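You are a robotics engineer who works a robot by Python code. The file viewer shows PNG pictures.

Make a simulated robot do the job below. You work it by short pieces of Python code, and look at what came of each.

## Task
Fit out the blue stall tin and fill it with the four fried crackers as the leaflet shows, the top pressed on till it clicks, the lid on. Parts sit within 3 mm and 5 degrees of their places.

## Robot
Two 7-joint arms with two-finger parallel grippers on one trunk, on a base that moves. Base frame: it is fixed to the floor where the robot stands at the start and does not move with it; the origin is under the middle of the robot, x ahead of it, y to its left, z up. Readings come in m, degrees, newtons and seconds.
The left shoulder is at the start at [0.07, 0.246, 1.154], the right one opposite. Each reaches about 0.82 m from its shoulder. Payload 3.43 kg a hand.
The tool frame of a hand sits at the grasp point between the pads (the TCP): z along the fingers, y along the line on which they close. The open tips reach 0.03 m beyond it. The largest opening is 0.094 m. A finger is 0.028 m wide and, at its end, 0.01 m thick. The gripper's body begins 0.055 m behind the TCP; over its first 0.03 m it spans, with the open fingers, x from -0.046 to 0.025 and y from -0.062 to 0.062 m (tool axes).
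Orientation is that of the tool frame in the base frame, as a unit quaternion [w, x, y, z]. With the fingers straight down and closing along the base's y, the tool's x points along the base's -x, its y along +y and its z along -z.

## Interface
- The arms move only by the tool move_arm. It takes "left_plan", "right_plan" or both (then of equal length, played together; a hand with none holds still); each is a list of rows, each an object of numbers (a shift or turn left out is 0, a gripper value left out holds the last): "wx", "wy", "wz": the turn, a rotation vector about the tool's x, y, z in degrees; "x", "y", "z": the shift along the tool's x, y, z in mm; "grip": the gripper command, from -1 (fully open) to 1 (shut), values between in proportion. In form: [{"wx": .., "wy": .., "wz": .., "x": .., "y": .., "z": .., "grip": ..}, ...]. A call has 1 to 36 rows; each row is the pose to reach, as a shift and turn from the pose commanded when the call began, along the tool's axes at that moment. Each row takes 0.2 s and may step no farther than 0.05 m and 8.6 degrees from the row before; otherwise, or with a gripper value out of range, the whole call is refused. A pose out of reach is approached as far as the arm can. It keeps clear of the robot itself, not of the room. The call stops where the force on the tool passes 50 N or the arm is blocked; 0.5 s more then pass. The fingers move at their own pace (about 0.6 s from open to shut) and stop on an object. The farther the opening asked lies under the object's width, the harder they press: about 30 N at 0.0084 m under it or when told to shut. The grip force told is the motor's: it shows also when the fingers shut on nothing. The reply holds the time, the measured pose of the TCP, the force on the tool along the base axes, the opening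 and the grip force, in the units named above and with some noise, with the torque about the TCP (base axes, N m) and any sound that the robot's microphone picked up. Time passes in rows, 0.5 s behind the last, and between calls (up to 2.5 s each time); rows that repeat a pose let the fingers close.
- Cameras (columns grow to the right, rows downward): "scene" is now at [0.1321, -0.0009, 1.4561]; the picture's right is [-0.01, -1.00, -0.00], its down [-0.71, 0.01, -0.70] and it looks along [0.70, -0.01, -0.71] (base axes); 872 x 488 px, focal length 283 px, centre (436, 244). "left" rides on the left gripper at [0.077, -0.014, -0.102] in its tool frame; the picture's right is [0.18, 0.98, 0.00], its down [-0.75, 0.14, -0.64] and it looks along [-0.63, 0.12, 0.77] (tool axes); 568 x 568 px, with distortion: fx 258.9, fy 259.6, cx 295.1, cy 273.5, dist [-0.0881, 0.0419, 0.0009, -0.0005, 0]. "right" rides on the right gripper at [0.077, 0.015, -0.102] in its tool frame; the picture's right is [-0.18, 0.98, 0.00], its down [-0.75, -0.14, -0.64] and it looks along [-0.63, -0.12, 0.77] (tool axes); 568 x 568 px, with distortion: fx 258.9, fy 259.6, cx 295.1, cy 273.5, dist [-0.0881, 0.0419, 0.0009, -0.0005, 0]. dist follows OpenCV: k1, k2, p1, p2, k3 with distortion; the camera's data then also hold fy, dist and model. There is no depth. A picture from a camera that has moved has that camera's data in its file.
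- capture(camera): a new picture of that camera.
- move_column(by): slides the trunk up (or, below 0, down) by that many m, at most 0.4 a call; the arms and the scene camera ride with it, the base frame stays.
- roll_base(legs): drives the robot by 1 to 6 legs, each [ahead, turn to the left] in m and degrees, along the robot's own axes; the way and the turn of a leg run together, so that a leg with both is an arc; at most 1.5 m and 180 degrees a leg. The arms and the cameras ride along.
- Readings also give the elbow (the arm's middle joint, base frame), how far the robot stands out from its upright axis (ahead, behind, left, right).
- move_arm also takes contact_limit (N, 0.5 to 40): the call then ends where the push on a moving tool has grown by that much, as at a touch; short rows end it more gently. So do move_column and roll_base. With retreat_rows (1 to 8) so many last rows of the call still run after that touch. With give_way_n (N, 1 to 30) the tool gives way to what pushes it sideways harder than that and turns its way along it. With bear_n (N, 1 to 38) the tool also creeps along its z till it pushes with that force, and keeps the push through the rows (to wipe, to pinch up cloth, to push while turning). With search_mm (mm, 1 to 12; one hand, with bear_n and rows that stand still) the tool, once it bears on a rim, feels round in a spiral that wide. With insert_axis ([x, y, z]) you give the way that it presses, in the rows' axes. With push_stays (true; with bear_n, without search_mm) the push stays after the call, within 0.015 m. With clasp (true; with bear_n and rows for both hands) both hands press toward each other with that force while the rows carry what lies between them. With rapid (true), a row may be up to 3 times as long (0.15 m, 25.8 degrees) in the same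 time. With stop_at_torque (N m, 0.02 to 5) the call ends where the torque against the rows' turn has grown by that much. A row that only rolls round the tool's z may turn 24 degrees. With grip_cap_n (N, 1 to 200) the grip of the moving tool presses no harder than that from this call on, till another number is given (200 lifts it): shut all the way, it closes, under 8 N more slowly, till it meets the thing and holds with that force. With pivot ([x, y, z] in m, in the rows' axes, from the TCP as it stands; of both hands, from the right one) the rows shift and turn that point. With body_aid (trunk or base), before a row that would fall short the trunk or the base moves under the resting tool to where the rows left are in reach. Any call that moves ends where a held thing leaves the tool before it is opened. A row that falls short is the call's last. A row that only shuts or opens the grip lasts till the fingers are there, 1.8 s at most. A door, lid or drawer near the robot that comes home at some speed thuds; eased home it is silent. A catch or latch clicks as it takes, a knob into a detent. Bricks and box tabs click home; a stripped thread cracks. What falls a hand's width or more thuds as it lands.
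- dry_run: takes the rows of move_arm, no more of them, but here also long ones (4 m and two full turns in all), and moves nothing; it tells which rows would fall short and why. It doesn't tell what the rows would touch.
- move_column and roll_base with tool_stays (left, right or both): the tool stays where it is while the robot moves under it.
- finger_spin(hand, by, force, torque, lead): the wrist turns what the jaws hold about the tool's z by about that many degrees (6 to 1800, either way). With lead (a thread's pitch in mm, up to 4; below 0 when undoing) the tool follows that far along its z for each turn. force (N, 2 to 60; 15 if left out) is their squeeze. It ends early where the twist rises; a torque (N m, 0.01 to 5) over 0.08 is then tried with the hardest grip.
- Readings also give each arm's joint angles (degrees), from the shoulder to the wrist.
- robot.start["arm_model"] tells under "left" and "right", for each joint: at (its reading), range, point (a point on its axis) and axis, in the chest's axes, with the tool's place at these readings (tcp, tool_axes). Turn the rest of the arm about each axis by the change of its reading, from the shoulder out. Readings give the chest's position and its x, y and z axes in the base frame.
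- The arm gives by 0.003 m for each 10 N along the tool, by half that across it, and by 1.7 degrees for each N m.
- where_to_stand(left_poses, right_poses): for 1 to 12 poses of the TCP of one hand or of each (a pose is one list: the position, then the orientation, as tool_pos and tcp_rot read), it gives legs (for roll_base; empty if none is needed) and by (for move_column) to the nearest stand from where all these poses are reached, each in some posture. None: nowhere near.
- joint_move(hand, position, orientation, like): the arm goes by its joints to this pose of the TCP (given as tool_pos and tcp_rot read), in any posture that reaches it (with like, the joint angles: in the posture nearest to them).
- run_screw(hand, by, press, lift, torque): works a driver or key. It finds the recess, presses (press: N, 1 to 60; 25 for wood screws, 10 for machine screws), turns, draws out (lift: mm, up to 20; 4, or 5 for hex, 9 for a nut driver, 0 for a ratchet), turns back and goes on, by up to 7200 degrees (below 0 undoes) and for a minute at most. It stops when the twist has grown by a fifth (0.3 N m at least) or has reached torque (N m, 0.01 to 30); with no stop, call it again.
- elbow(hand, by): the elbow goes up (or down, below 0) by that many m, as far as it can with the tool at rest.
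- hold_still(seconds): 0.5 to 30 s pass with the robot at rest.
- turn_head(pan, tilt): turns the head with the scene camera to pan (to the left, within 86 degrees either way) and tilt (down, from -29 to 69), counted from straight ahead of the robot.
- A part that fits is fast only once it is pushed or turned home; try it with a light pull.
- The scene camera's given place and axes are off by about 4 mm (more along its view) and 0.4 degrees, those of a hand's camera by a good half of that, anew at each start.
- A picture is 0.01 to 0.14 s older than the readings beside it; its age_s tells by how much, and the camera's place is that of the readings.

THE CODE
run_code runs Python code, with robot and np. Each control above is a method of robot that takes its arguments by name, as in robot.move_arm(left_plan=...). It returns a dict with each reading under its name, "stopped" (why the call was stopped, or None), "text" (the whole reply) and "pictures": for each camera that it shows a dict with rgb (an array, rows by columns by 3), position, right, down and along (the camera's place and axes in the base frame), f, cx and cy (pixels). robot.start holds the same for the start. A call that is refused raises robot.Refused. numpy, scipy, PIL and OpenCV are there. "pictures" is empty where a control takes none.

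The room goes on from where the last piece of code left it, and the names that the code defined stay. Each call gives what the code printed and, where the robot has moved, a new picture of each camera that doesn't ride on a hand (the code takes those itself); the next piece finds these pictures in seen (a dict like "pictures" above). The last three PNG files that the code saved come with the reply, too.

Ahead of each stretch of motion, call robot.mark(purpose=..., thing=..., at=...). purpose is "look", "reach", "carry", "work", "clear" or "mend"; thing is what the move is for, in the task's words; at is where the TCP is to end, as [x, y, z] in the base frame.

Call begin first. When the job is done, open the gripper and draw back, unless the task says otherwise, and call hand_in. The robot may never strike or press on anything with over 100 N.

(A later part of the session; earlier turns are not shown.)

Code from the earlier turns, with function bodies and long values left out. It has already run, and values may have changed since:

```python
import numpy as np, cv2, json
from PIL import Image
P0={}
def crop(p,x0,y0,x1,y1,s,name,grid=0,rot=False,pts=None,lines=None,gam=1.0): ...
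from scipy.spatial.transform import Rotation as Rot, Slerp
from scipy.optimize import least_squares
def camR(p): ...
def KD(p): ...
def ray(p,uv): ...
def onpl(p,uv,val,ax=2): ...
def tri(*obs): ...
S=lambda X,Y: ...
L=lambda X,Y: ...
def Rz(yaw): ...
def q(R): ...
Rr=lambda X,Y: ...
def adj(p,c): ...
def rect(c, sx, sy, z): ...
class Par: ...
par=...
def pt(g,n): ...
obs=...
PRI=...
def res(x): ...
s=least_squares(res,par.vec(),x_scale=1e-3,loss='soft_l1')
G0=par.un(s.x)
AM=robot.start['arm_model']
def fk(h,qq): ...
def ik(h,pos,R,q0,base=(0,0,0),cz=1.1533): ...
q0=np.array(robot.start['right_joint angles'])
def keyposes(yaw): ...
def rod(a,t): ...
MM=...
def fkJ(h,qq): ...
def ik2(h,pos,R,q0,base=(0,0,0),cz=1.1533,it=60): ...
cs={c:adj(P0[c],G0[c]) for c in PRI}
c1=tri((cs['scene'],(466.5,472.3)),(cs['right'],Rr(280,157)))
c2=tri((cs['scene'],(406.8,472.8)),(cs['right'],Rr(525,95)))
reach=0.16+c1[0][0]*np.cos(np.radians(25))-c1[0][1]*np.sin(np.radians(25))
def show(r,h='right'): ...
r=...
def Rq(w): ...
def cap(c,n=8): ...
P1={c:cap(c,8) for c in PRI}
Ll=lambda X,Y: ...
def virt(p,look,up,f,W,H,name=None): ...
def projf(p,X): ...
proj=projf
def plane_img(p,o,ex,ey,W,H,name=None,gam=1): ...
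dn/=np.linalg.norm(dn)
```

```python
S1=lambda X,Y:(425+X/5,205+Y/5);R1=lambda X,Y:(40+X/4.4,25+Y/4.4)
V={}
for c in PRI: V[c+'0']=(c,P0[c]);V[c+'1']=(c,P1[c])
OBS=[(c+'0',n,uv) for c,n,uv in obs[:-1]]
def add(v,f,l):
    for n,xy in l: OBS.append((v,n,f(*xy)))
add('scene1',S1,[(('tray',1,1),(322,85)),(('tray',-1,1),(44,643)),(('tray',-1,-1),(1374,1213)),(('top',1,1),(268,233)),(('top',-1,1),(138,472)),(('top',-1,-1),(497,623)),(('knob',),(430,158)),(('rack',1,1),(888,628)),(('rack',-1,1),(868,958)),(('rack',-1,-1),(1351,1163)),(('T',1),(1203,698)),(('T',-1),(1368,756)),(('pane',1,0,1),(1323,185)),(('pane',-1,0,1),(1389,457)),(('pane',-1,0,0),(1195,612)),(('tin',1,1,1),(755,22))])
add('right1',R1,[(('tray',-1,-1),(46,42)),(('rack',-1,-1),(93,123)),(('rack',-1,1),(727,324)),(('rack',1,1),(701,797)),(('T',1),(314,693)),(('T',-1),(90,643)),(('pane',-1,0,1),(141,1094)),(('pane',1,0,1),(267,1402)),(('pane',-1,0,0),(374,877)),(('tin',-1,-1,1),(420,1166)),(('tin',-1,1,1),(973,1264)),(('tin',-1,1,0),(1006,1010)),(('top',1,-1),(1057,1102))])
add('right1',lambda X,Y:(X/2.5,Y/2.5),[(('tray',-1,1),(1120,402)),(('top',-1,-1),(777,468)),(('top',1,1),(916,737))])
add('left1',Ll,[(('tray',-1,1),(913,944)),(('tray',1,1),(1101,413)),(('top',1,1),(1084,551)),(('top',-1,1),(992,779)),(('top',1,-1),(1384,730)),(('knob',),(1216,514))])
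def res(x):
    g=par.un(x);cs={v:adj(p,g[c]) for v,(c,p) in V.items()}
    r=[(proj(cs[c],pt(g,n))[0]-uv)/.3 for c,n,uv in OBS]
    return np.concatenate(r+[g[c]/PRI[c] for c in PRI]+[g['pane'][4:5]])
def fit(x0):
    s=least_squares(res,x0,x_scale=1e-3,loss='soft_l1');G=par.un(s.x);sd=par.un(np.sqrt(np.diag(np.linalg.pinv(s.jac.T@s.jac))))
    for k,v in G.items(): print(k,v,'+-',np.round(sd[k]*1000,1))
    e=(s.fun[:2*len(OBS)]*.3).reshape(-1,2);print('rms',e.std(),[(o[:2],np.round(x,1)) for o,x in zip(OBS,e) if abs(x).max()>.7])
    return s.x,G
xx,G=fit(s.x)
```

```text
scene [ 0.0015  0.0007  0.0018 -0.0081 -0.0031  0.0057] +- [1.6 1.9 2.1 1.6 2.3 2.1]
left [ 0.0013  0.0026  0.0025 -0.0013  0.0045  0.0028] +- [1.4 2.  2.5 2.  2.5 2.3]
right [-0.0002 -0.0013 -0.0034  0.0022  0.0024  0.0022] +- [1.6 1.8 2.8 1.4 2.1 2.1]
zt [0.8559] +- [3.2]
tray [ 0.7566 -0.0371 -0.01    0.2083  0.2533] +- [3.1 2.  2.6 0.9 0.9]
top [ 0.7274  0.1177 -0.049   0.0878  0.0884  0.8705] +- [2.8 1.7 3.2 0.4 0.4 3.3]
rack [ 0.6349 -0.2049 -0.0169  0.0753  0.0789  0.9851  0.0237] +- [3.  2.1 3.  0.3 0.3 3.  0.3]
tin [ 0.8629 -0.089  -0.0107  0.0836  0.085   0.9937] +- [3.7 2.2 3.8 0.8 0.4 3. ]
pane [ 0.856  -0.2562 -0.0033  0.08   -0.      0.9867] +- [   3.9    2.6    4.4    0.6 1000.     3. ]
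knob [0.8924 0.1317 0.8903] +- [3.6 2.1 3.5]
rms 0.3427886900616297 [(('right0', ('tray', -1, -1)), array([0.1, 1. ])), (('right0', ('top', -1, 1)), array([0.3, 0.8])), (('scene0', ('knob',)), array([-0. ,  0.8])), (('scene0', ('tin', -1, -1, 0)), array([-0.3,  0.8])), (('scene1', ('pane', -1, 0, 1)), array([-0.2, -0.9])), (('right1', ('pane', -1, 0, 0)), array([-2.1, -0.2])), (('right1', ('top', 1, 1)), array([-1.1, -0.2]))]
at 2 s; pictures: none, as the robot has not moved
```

```python
LAST=r
# camera mount in the tool frame, from the readings so far
MOUNT=[]
def note_mount(r,p):
    Rt=Rq(r['right_tcp_rot']);MOUNT.append((Rt.inv().apply(p['position']-np.array(r['right_tool_pos'])),Rt.inv()*Rot.from_matrix(camR(p))))
note_mount(robot.start,P0['right']);note_mount(r,P1['right'])
for m in MOUNT: print(m[0],m[1].as_rotvec(degrees=True))
def mount(): return np.mean([m[0] for m in MOUNT],0),Rot.concatenate([m[1] for m in MOUNT]).mean()
def camat(pos,R):
    t,Rm=mount();p=dict(P1['right']);p['position']=np.array(pos)+R.apply(t);p['right'],p['down'],p['along']=(R*Rm).as_matrix().T;return p
def toolof(p):
    t,Rm=mount();R=Rot.from_matrix(camR(p))*Rm.inv();return p['position']-R.apply(t),R
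def gw(w): return float(np.clip(1-2*w/.094,-1,1))
from scipy.ndimage import gaussian_filter1d
def cur(): return np.array(LAST['right_tool_pos']),Rq(LAST['right_tcp_rot'])
def path(wps,v=.04,w=7.5,blend=.6,start=None,ease=(1,1)):
    """wps: (pos,R[,speed m/row]); corners are rounded; returns poses, one per row"""
    p0,R0=start or cur();Ps=[p0]+[np.array(x[0],float) for x in wps];Rs=[R0]+[x[1] for x in wps]
    d=[max(np.linalg.norm(Ps[i+1]-Ps[i])/(wps[i][2] if len(wps[i])>2 else v),np.degrees((Rs[i].inv()*Rs[i+1]).magnitude())/w,1e-3) for i in range(len(wps))]
    T=np.r_[0,np.cumsum(d)];pad=2.2*blend;dt=.02
    t=np.arange(-pad-3,T[-1]+pad+3,dt);tc=np.clip(t,0,T[-1])
    X=np.c_[[np.interp(tc,T,np.array(Ps)[:,k]) for k in range(3)]].T
    X=gaussian_filter1d(X,blend/dt,axis=0,mode='nearest',truncate=2.2);ts=np.clip(gaussian_filter1d(tc,blend/dt,mode='nearest',truncate=2.2),0,T[-1])
    a,b=-pad*.6,T[-1]+pad*.8;n=int(np.ceil(b-a));tt=np.linspace(a,b,n+1)[1:];sl=Slerp(T,Rot.concatenate(Rs))
    out=[(np.array([np.interp(u,t,X[:,k]) for k in range(3)]),sl(np.interp(u,t,ts))) for u in tt]
    out[-1]=(Ps[-1],Rs[-1]);return out
def rows(poses,grip=None,start=None):
    p0,R0=start or cur();o=[]
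    for i,(p,R) in enumerate(poses):
        s_=R0.inv().apply(p-p0)*1000;w_=(R0.inv()*R).as_rotvec(degrees=True)
        d=dict(zip(['x','y','z','wx','wy','wz'],[round(float(a),3) for a in np.r_[s_,w_]]))
        if grip is not None:
            g=grip(i,len(poses)) if callable(grip) else grip
            if g is not None: d['grip']=float(g)
        o.append(d)
    return o
def go(rw,**k):
    global LAST
    LAST=robot.move_arm(right_plan=rw,**k);show(LAST);return LAST
def look(name,n=6):
    p=cap('right',n);V[name]=('right',p);note_mount(LAST,p);p['w']=LAST['right_gripper_width'];t,R=toolof(p)
    print(name,'tool',t,(R*Rz(0).inv()).as_euler('ZYX',degrees=True),'mount',MOUNT[-1][0]);return p
def box(c,z0,z1):
    cs_=[(-1,-1),(1,-1),(1,1),(-1,1),(-1,-1)]
    return [[rect(c,a,b,z) for a,b in cs_] for z in(z0,z1)]+[[rect(c,a,b,z0),rect(c,a,b,z1)] for a,b in cs_[:4]]
def PL(p,Ls,col=(255,0,0)):
    o=[]
    for l in Ls:
        l=np.array(l);d=np.vstack([np.linspace(a,b,10) for a,b in zip(l[:-1],l[1:])]);o.append((proj(p,d),col))
    return o
pm=camat([.80,-.15,1.10],Rz(9))
crop(pm,0,0,568,400,2,'r.png',lines=PL(pm,box(G['tin'],.856,.994)+box(G['pane'],.856,.987)+box(G['rack'],.856,.857)))
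ps_=path([([.80,-.15,1.10],Rz(9))]);print(len(ps_),[np.round(np.linalg.norm(b[0]-a[0]),3) for a,b in zip([cur()]+ps_[:-1],ps_)])
print(robot.dry_run(right_plan=rows([(np.array(p),Rz(y)) for p,y in [([.8,-.15,1.1],9),([.856,-.256,1.05],0),([.856,-.256,1.003],0),([.856,-.256,1.16],0),([.785,-.089,1.16],90),([.785,-.089,1.03],90),([.635,-.205,1.05],90),([.635,-.205,.99],90),([.635,-.205,1.14],90),([.87,-.089,1.14],90),([.58,-.045,1.05],90),([.58,-.045,.96],90),([.58,-.045,1.05],90),([.92,-.089,1.12],90),([.92,-.089,.96],90),([.89,.13,.91],90)]]))['text'])
```

```text
[ 0.077   0.0156 -0.1012] [-28.8995 -34.8819  96.1069]
[ 0.0775  0.0154 -0.1023] [-29.028  -35.0955  95.9835]
9 [np.float64(0.012), np.float64(0.031), np.float64(0.037), np.float64(0.037), np.float64(0.037), np.float64(0.037), np.float64(0.037), np.float64(0.027), np.float64(0.007)]
right hand would fall short: row 16 (row 16: the arm is stretched; short by 0.024 m and 0.0 degrees; no clear posture reaches the last pose from here; it does with the base 0.1 m ahead and 0.0 to the left; it does with the tool turned by [0.0, -30.0, 0.0] degrees about the base axes; with body_aid the robot looks for a place from which the rows are in reach)
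at 2 s; pictures: scene, r.png
```

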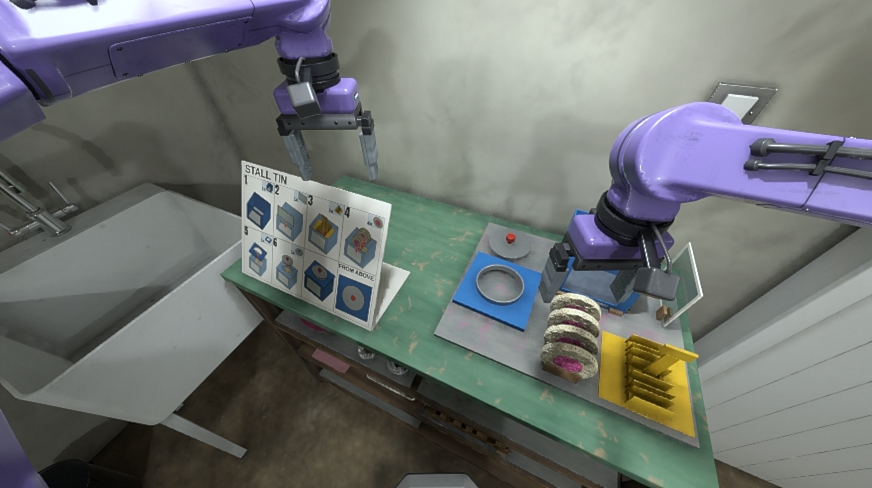

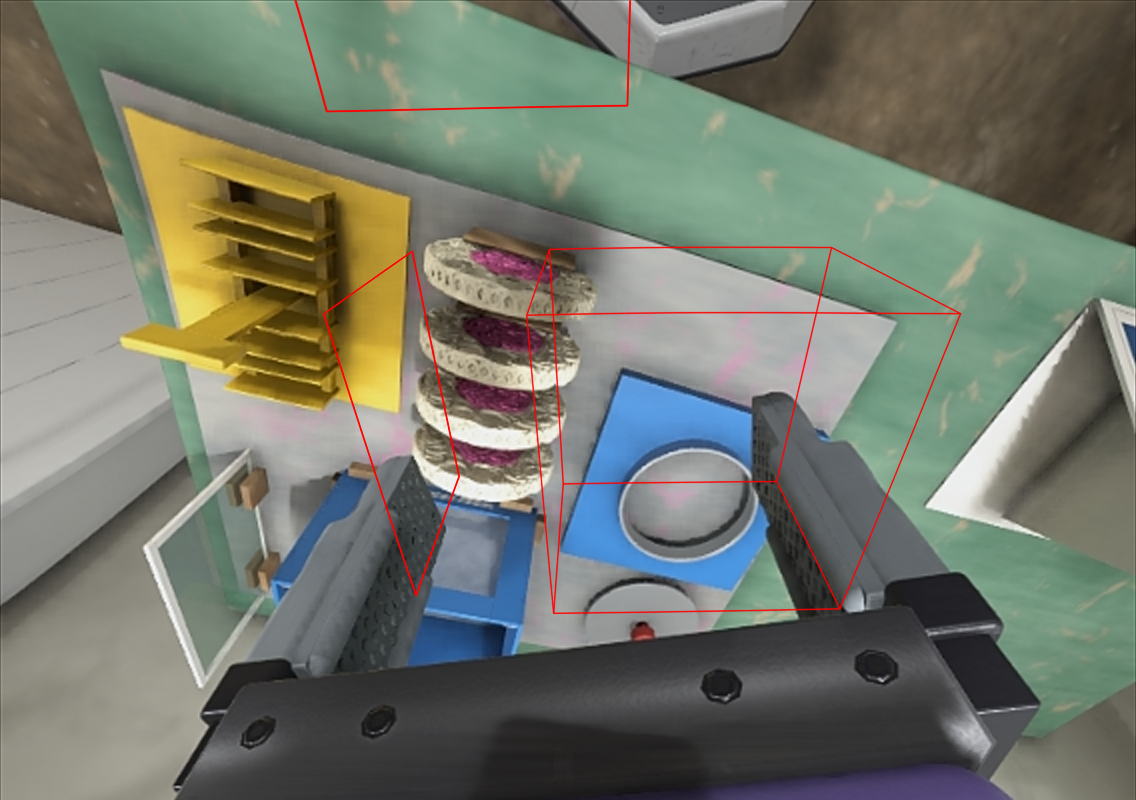

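```python
robot.mark(purpose='reach',thing='window pane',at=[.81,-.165,1.09])
go(rows(path([([.81,-.165,1.09],Rz(6))])))
p=look('right2')
crop(p,130,70,520,340,3.8,'r.png',grid=10)
V['scene2']=('scene',cap('scene'))
crop(V['scene2'][1],425,165,725,415,5,'s.png',grid=10)
```

```text
t 4.8 stopped None | pos [0.8087, -0.1657, 1.0894] rot [0.0, -0.051, 0.999, -0.001] F [-0.1, 0.4, 0.4] T [-0.02, 0.04, 0.0] w 0.0937 gf 0.0 
  q [143.0, 64.2, 41.1, 85.7, -32.7, -113.1, 68.5] elbow [0.5263, -0.3461, 1.2543] chest [0.1598, 0.0344, 1.1545]
   right joints allow a turn about the tool's z of [170.0, -260.0]
right2 tool [ 0.8095 -0.1664  1.089 ] [ 5.8351 -0.004  -0.0647] mount [ 0.0762  0.0141 -0.1011]
at 5 s; pictures: scene, r.png, s.png
```

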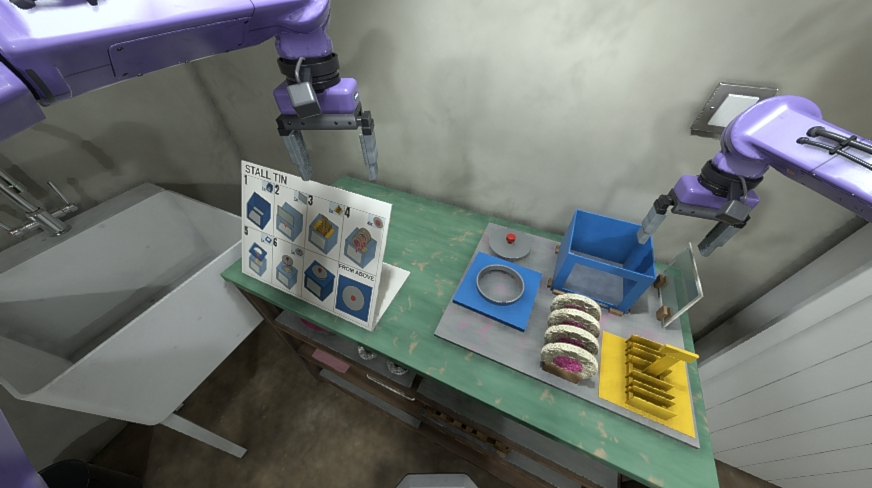

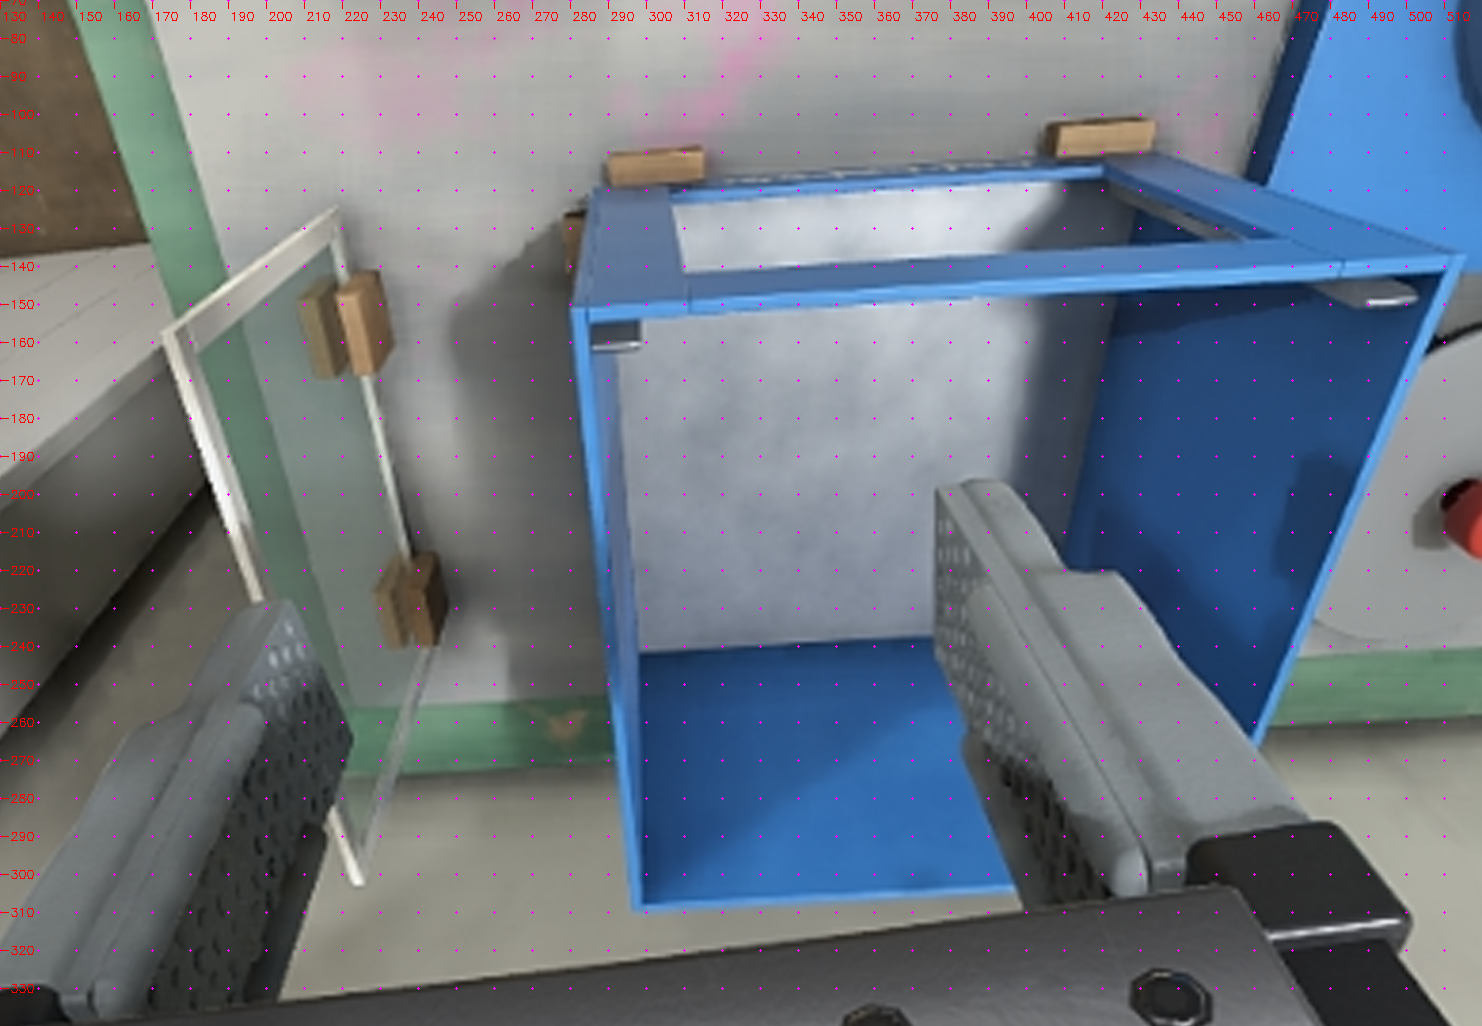

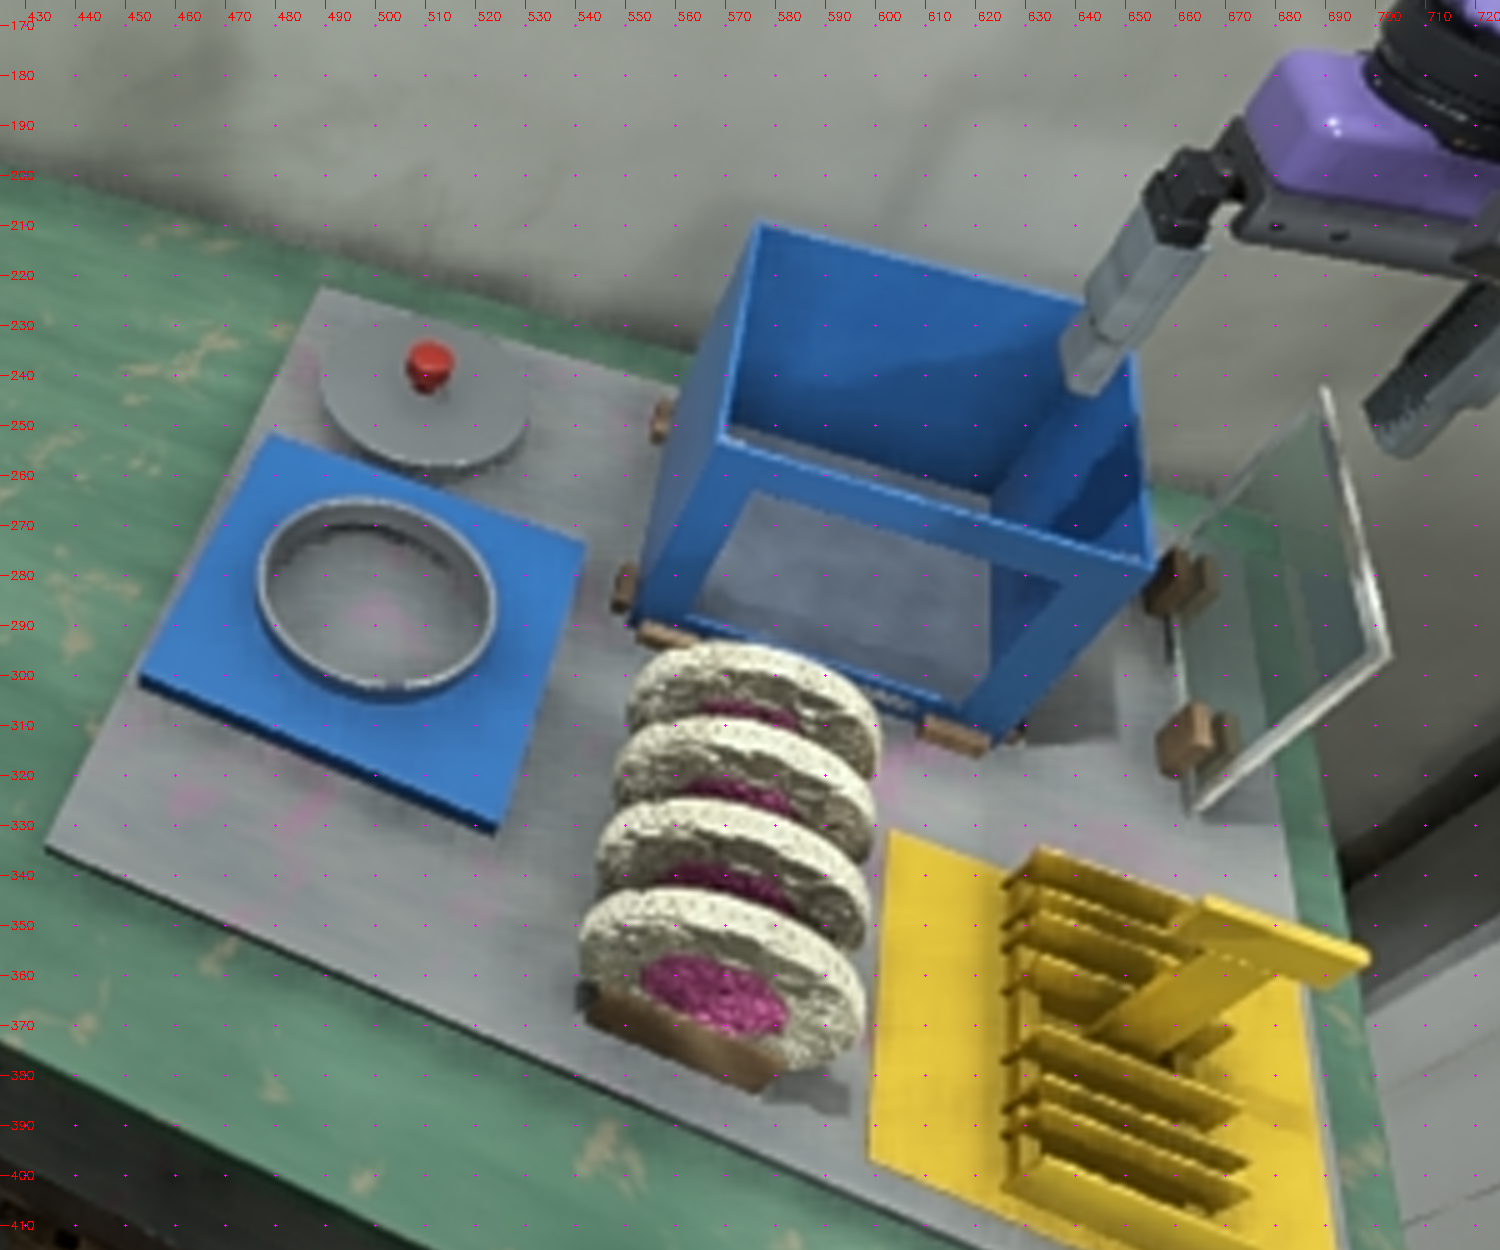

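```python
print(V['scene1'][1]['position'],V['scene2'][1]['position'],V['scene1'][1]['along'],V['scene2'][1]['along'])
pl=cap('left');print(pl['position'],P1['left']['position'],pl['along'],P1['left']['along'],LAST['left_tool_pos'])
def tiles(items,name,half=12,s=14,cols=4,gam=1):
    ims=[]
    for it in items:
        p,(u,v)=it[:2];u0,v0=int(round(u))-half,int(round(v))-half
        crop(p,u0,v0,u0+2*half,v0+2*half,s,'/tmp/_t.bmp',grid=5,gam=gam,lines=it[2] if len(it)>2 else None)
        ims.append(np.pad(np.array(Image.open('/tmp/_t.bmp')),((0,4),(0,4),(0,0))))
    while len(ims)%cols: ims.append(0*ims[0])
    Image.fromarray(np.vstack([np.hstack(ims[i:i+cols]) for i in range(0,len(ims),cols)])).save(name)
crop(p,160,110,320,180,9,'a.png',grid=10)
crop(p,400,90,540,170,10,'b.png',grid=10)
crop(p,90,180,530,390,3.4,'c.png',grid=10,gam=.7)
```

```text
[0.2794 0.0888 1.4562] [0.2796 0.0892 1.4562] [ 0.6413  0.2882 -0.7111] [ 0.6412  0.2881 -0.7113]
[0.5134 0.3426 1.3361] [0.5133 0.3421 1.3362] [ 0.5243  0.3725 -0.7657] [ 0.5244  0.3727 -0.7656] [0.5778, 0.3887, 1.2334]
at 5 s; pictures: a.png, b.png, c.png
```

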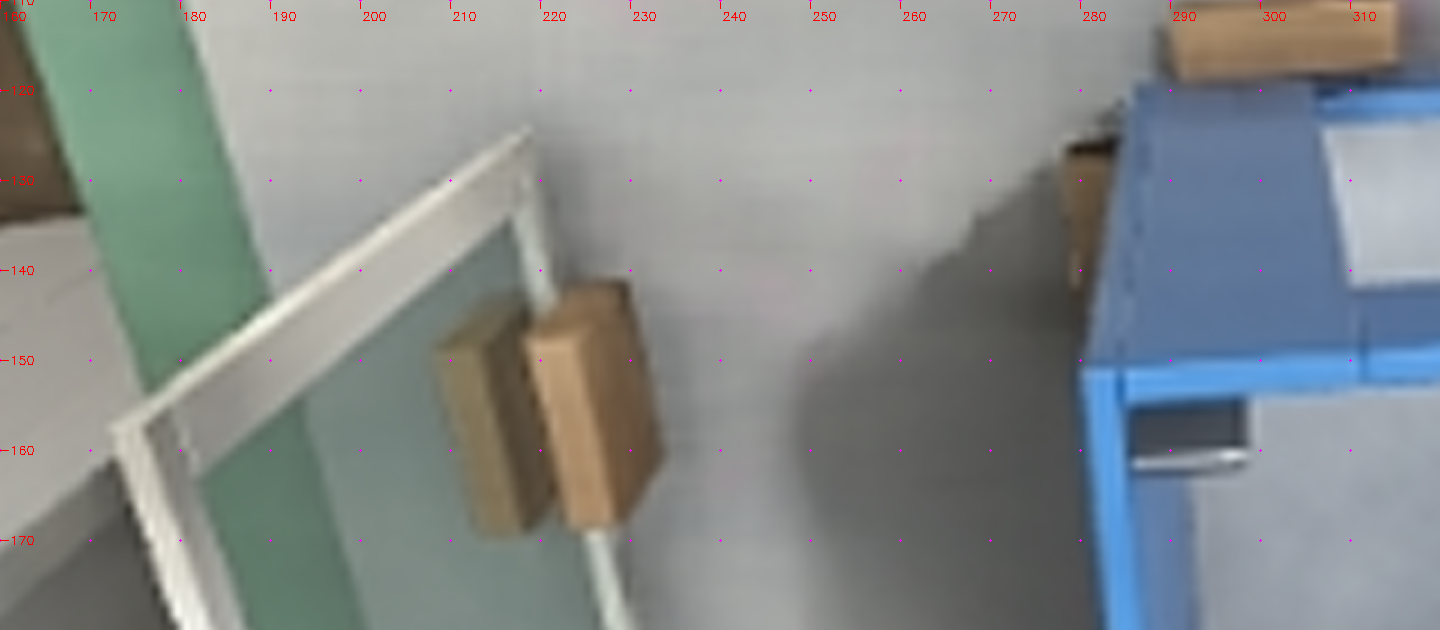

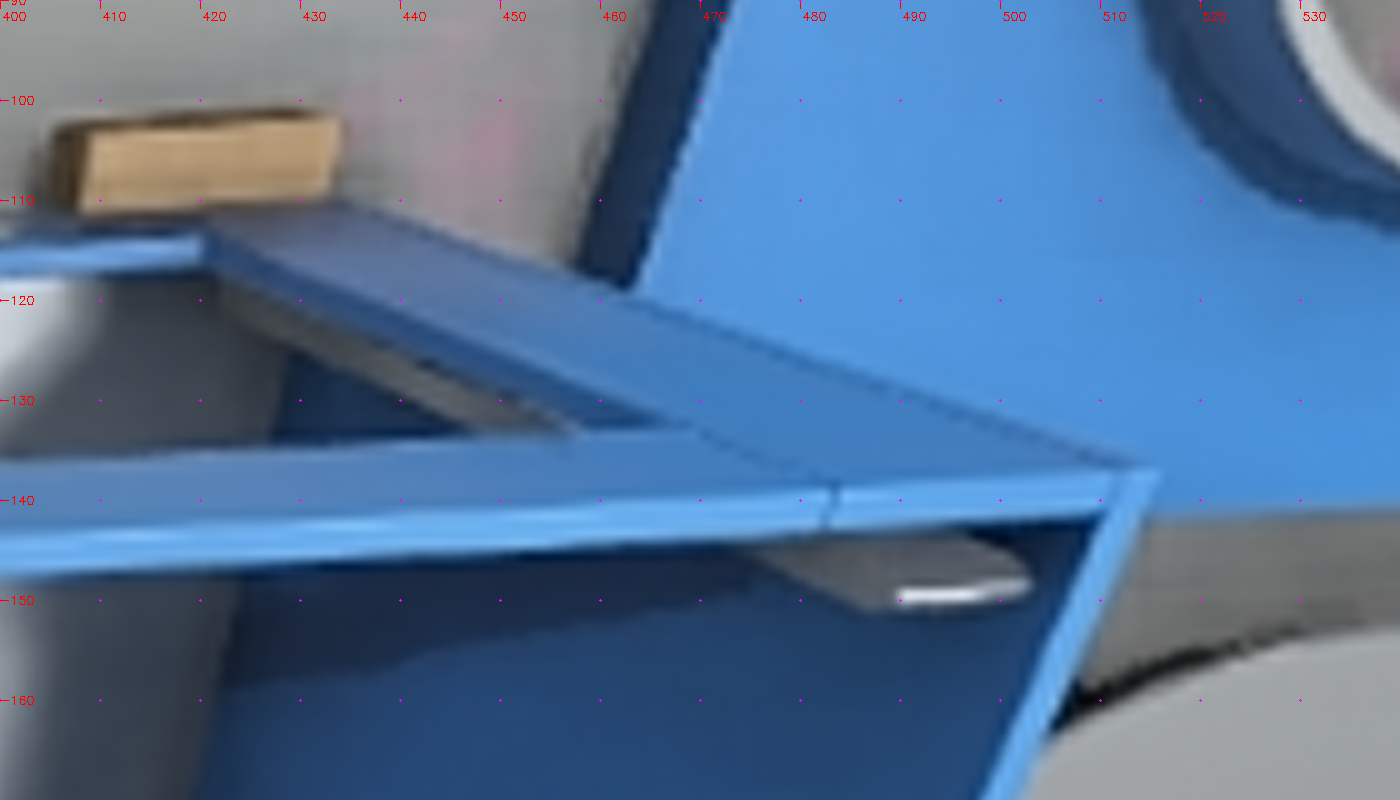

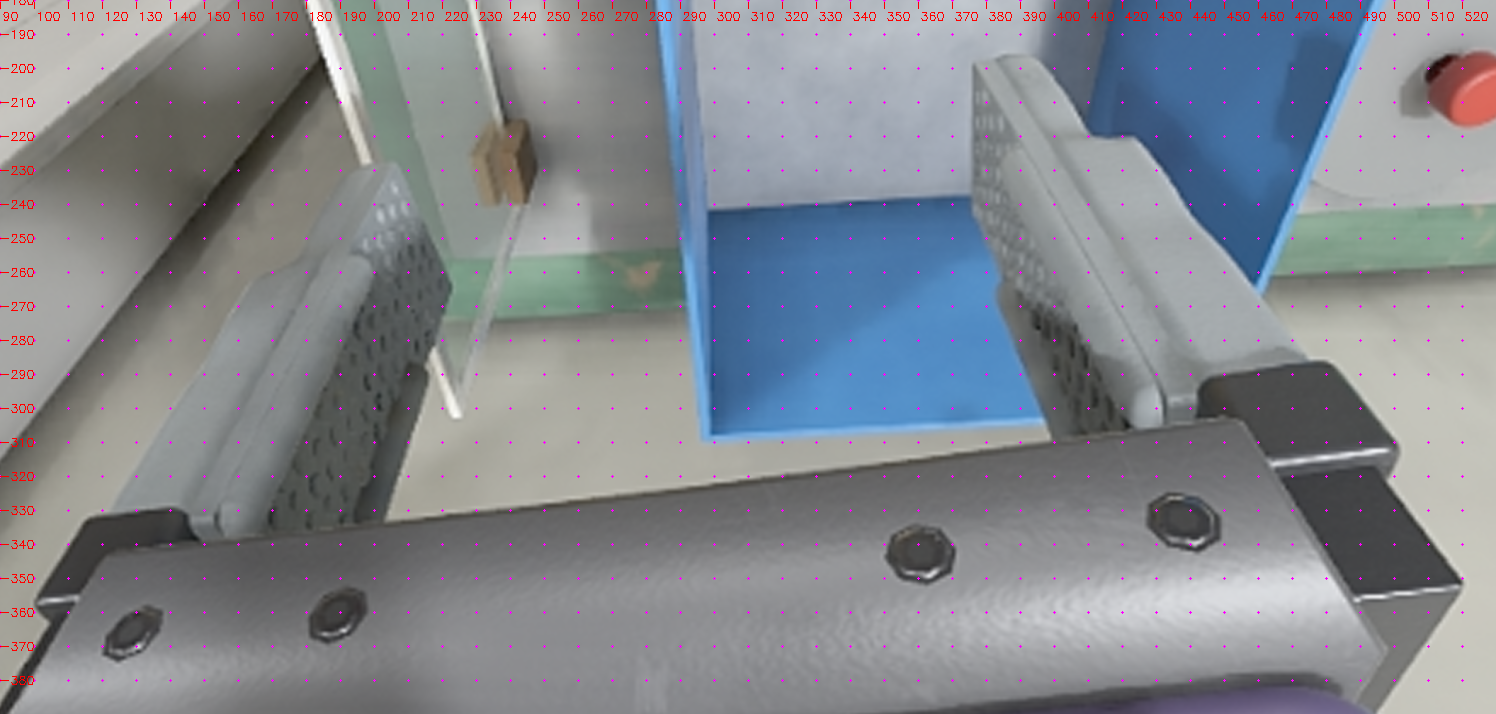

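```python
A_=lambda X,Y:(160+X/9,110+Y/9);B_=lambda X,Y:(400+X/10,90+Y/10);C_=lambda X,Y:(90+X/3.4,180+Y/3.4)
add('right2',A_,[(('tin',-1,-1,1),(1082,367)),(('pane',-1,0,1),(121,428))])
add('right2',B_,[(('tin',-1,1,1),(1160,466))])
add('right2',C_,[(('tin',1,-1,1),(702,441)),(('pane',1,0,1),(456,418))])
add('scene2',lambda X,Y:(425+X/5,165+Y/5),[(('tin',1,1,1),(757,220)),(('tin',-1,1,1),(718,440)),(('tin',-1,-1,1),(1156,570)),(('tin',-1,1,0),(629,623))])
OBS=[o for o in OBS if not(o[1][0]=='pane' and o[1][3]==0)]
xx,G=fit(xx)
def toolcam(g): return adj(camat([0,0,0],Rot.identity()),g['right'])
tc=toolcam(G)
for n,a,b in [('near',(397,162),(973,62)),('far',(452,290),(972,212))]:
    print(n,onpl(tc,C_(*a),.03),onpl(tc,C_(*b),.03),onpl(tc,C_(*a),-.0469,1),onpl(tc,C_(*b),.0469,1))
for a in [(133,632),(338,615),(920,553),(1183,521),(106,551),(1241,418)]: print(onpl(tc,C_(*a),.02,0))
c2=adj(V['right2'][1],G['right']);zr=G['tin'][5]
print('inner nl',onpl(c2,B_(1100,515),zr),'inner nr',onpl(c2,A_(1127,403),zr),'inner fr',onpl(c2,C_(711,434),zr))
print('outer',[rect(G['tin'],a,b,zr) for a,b in[(-1,1),(-1,-1),(1,-1)]])
yl=onpl(c2,B_(1100,515),zr)[1]
rb=onpl(c2,B_(1032,585),yl,1);print('rib l',rb,onpl(c2,B_(897,597),rb[2]),'rib r',onpl(c2,A_(1133,463),rb[2]),onpl(c2,A_(1247,457),rb[2]))
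print('pane bottom',tri((c2,A_(526,130)),(adj(P1['right'],G['right']),R1(374,877)),(adj(P1['scene'],G['scene']),S1(1195,612))))
print('pane top faces',onpl(c2,A_(110,428),G['pane'][5]),onpl(c2,A_(133,425),G['pane'][5]))
```

```text
scene [ 0.0008  0.0014  0.0008 -0.0073 -0.0015  0.0066] +- [1.3 1.8 1.7 1.4 1.5 1.2]
left [ 0.001   0.0019  0.001  -0.0019  0.0036  0.0039] +- [1.2 1.8 1.9 2.  1.9 1.6]
right [-0.0003 -0.0019 -0.0051  0.0021  0.0017  0.0037] +- [1.  1.6 1.9 1.1 1.  1.1]
zt [0.8575] +- [2.4]
tray [ 0.7548 -0.0377 -0.0117  0.208   0.2528] +- [1.1 1.  1.2 0.6 0.4]
top [ 0.7258  0.1169 -0.0506  0.0877  0.0883  0.8721] +- [1.1 0.9 2.1 0.3 0.2 2.5]
rack [ 0.6329 -0.205  -0.0187  0.0752  0.0787  0.9865  0.0237] +- [0.9 1.1 1.9 0.2 0.2 2.4 0.3]
tin [ 0.8613 -0.09   -0.014   0.0844  0.0847  0.9952] +- [1.  1.  1.8 0.3 0.2 2.4]
pane [ 0.8544 -0.2575 -0.0071  0.0804  0.      0.9873] +- [   1.     1.1    3.1    0.3 1000.     2.4]
knob [0.8907 0.1305 0.8919] +- [1.9 1.1 2.9]
rms 0.29190857962669886 [(('right0', ('tray', -1, -1)), array([0.2, 1. ])), (('right0', ('top', -1, 1)), array([0.3, 0.7])), (('scene0', ('knob',)), array([-0. ,  0.8])), (('scene0', ('tin', -1, -1, 0)), array([-0.3,  1. ])), (('right1', ('top', 1, 1)), array([-1.2, -0.2]))]
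near [ 0.0161 -0.0497  0.03  ] [0.016  0.0492 0.03  ] [ 0.019  -0.0469  0.0242] [0.0204 0.0469 0.021 ]
far [-0.0126 -0.0504  0.03  ] [-0.0134  0.0491  0.03  ] [-0.0077 -0.0469  0.023 ] [-0.0072  0.0469  0.0212]
[ 0.02   -0.0491 -0.0623]
[ 0.02   -0.0281 -0.0625]
[ 0.02    0.0223 -0.0626]
[ 0.02    0.043  -0.0628]
[ 0.02   -0.0577 -0.0523]
[ 0.02    0.0519 -0.0533]
inner nl [ 0.7811 -0.0069  0.9952] inner nr [ 0.7786 -0.1703  0.9952] inner fr [ 0.9416 -0.1725  0.9952]
outer [array([ 0.7781, -0.0041,  0.9952]), array([ 0.7757, -0.1735,  0.9952]), array([ 0.9444, -0.1759,  0.9952])]
rib l [ 0.7866 -0.0069  0.9914] [ 0.7867 -0.0168  0.9914] rib r [ 0.7845 -0.1705  0.9914] [ 0.7848 -0.161   0.9914]
pane bottom (array([ 0.7724, -0.2523,  0.8601]), [array([-1. , -0.4]), array([-0.6,  0.4]), array([-1.1, -0.1])])
pane top faces [ 0.7739 -0.2577  0.9873] [ 0.7739 -0.2556  0.9873]
at 5 s; pictures: none, as the robot has not moved
```

```python
def cur():
    p=robot.capture(camera='right')['pictures']['right'];return toolof(p)
robot.mark(purpose='reach',thing='window pane',at=[.856,-.2565,1.028])
st=cur()
go(rows(path([([.854,-.253,1.055],Rz(-.4)),([.856,-.2565,1.028],Rz(-.4),.02)],v=.035,start=st),grip=gw(.028),start=st))
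p=look('right3')
crop(p,130,0,568,340,3.4,'r.png',grid=10)
crop(p,225,180,375,340,8,'a.png',grid=10,gam=.8)
V['scene3']=('scene',cap('scene'))
crop(V['scene3'][1],640,195,760,335,8,'s.png',grid=10)
```

```text
t 6.6 stopped None | pos [0.8552, -0.2566, 1.0298] rot [0.001, 0.003, 1.0, 0.0] F [0.0, 0.0, 0.3] T [0.0, -0.01, -0.04] w 0.0279 gf 0.1 
  q [133.8, 67.9, 40.6, 71.8, -39.8, -105.8, 55.2] elbow [0.5317, -0.35, 1.2237] chest [0.16, 0.0342, 1.1543]
   right joints allow a turn about the tool's z of [170.0, -230.0]
right3 tool [ 0.8549 -0.2567  1.0295] [-0.2397 -0.1411  0.0816] mount [ 0.0774  0.0144 -0.1011]
at 7 s; pictures: scene, r.png, a.png, s.png
```

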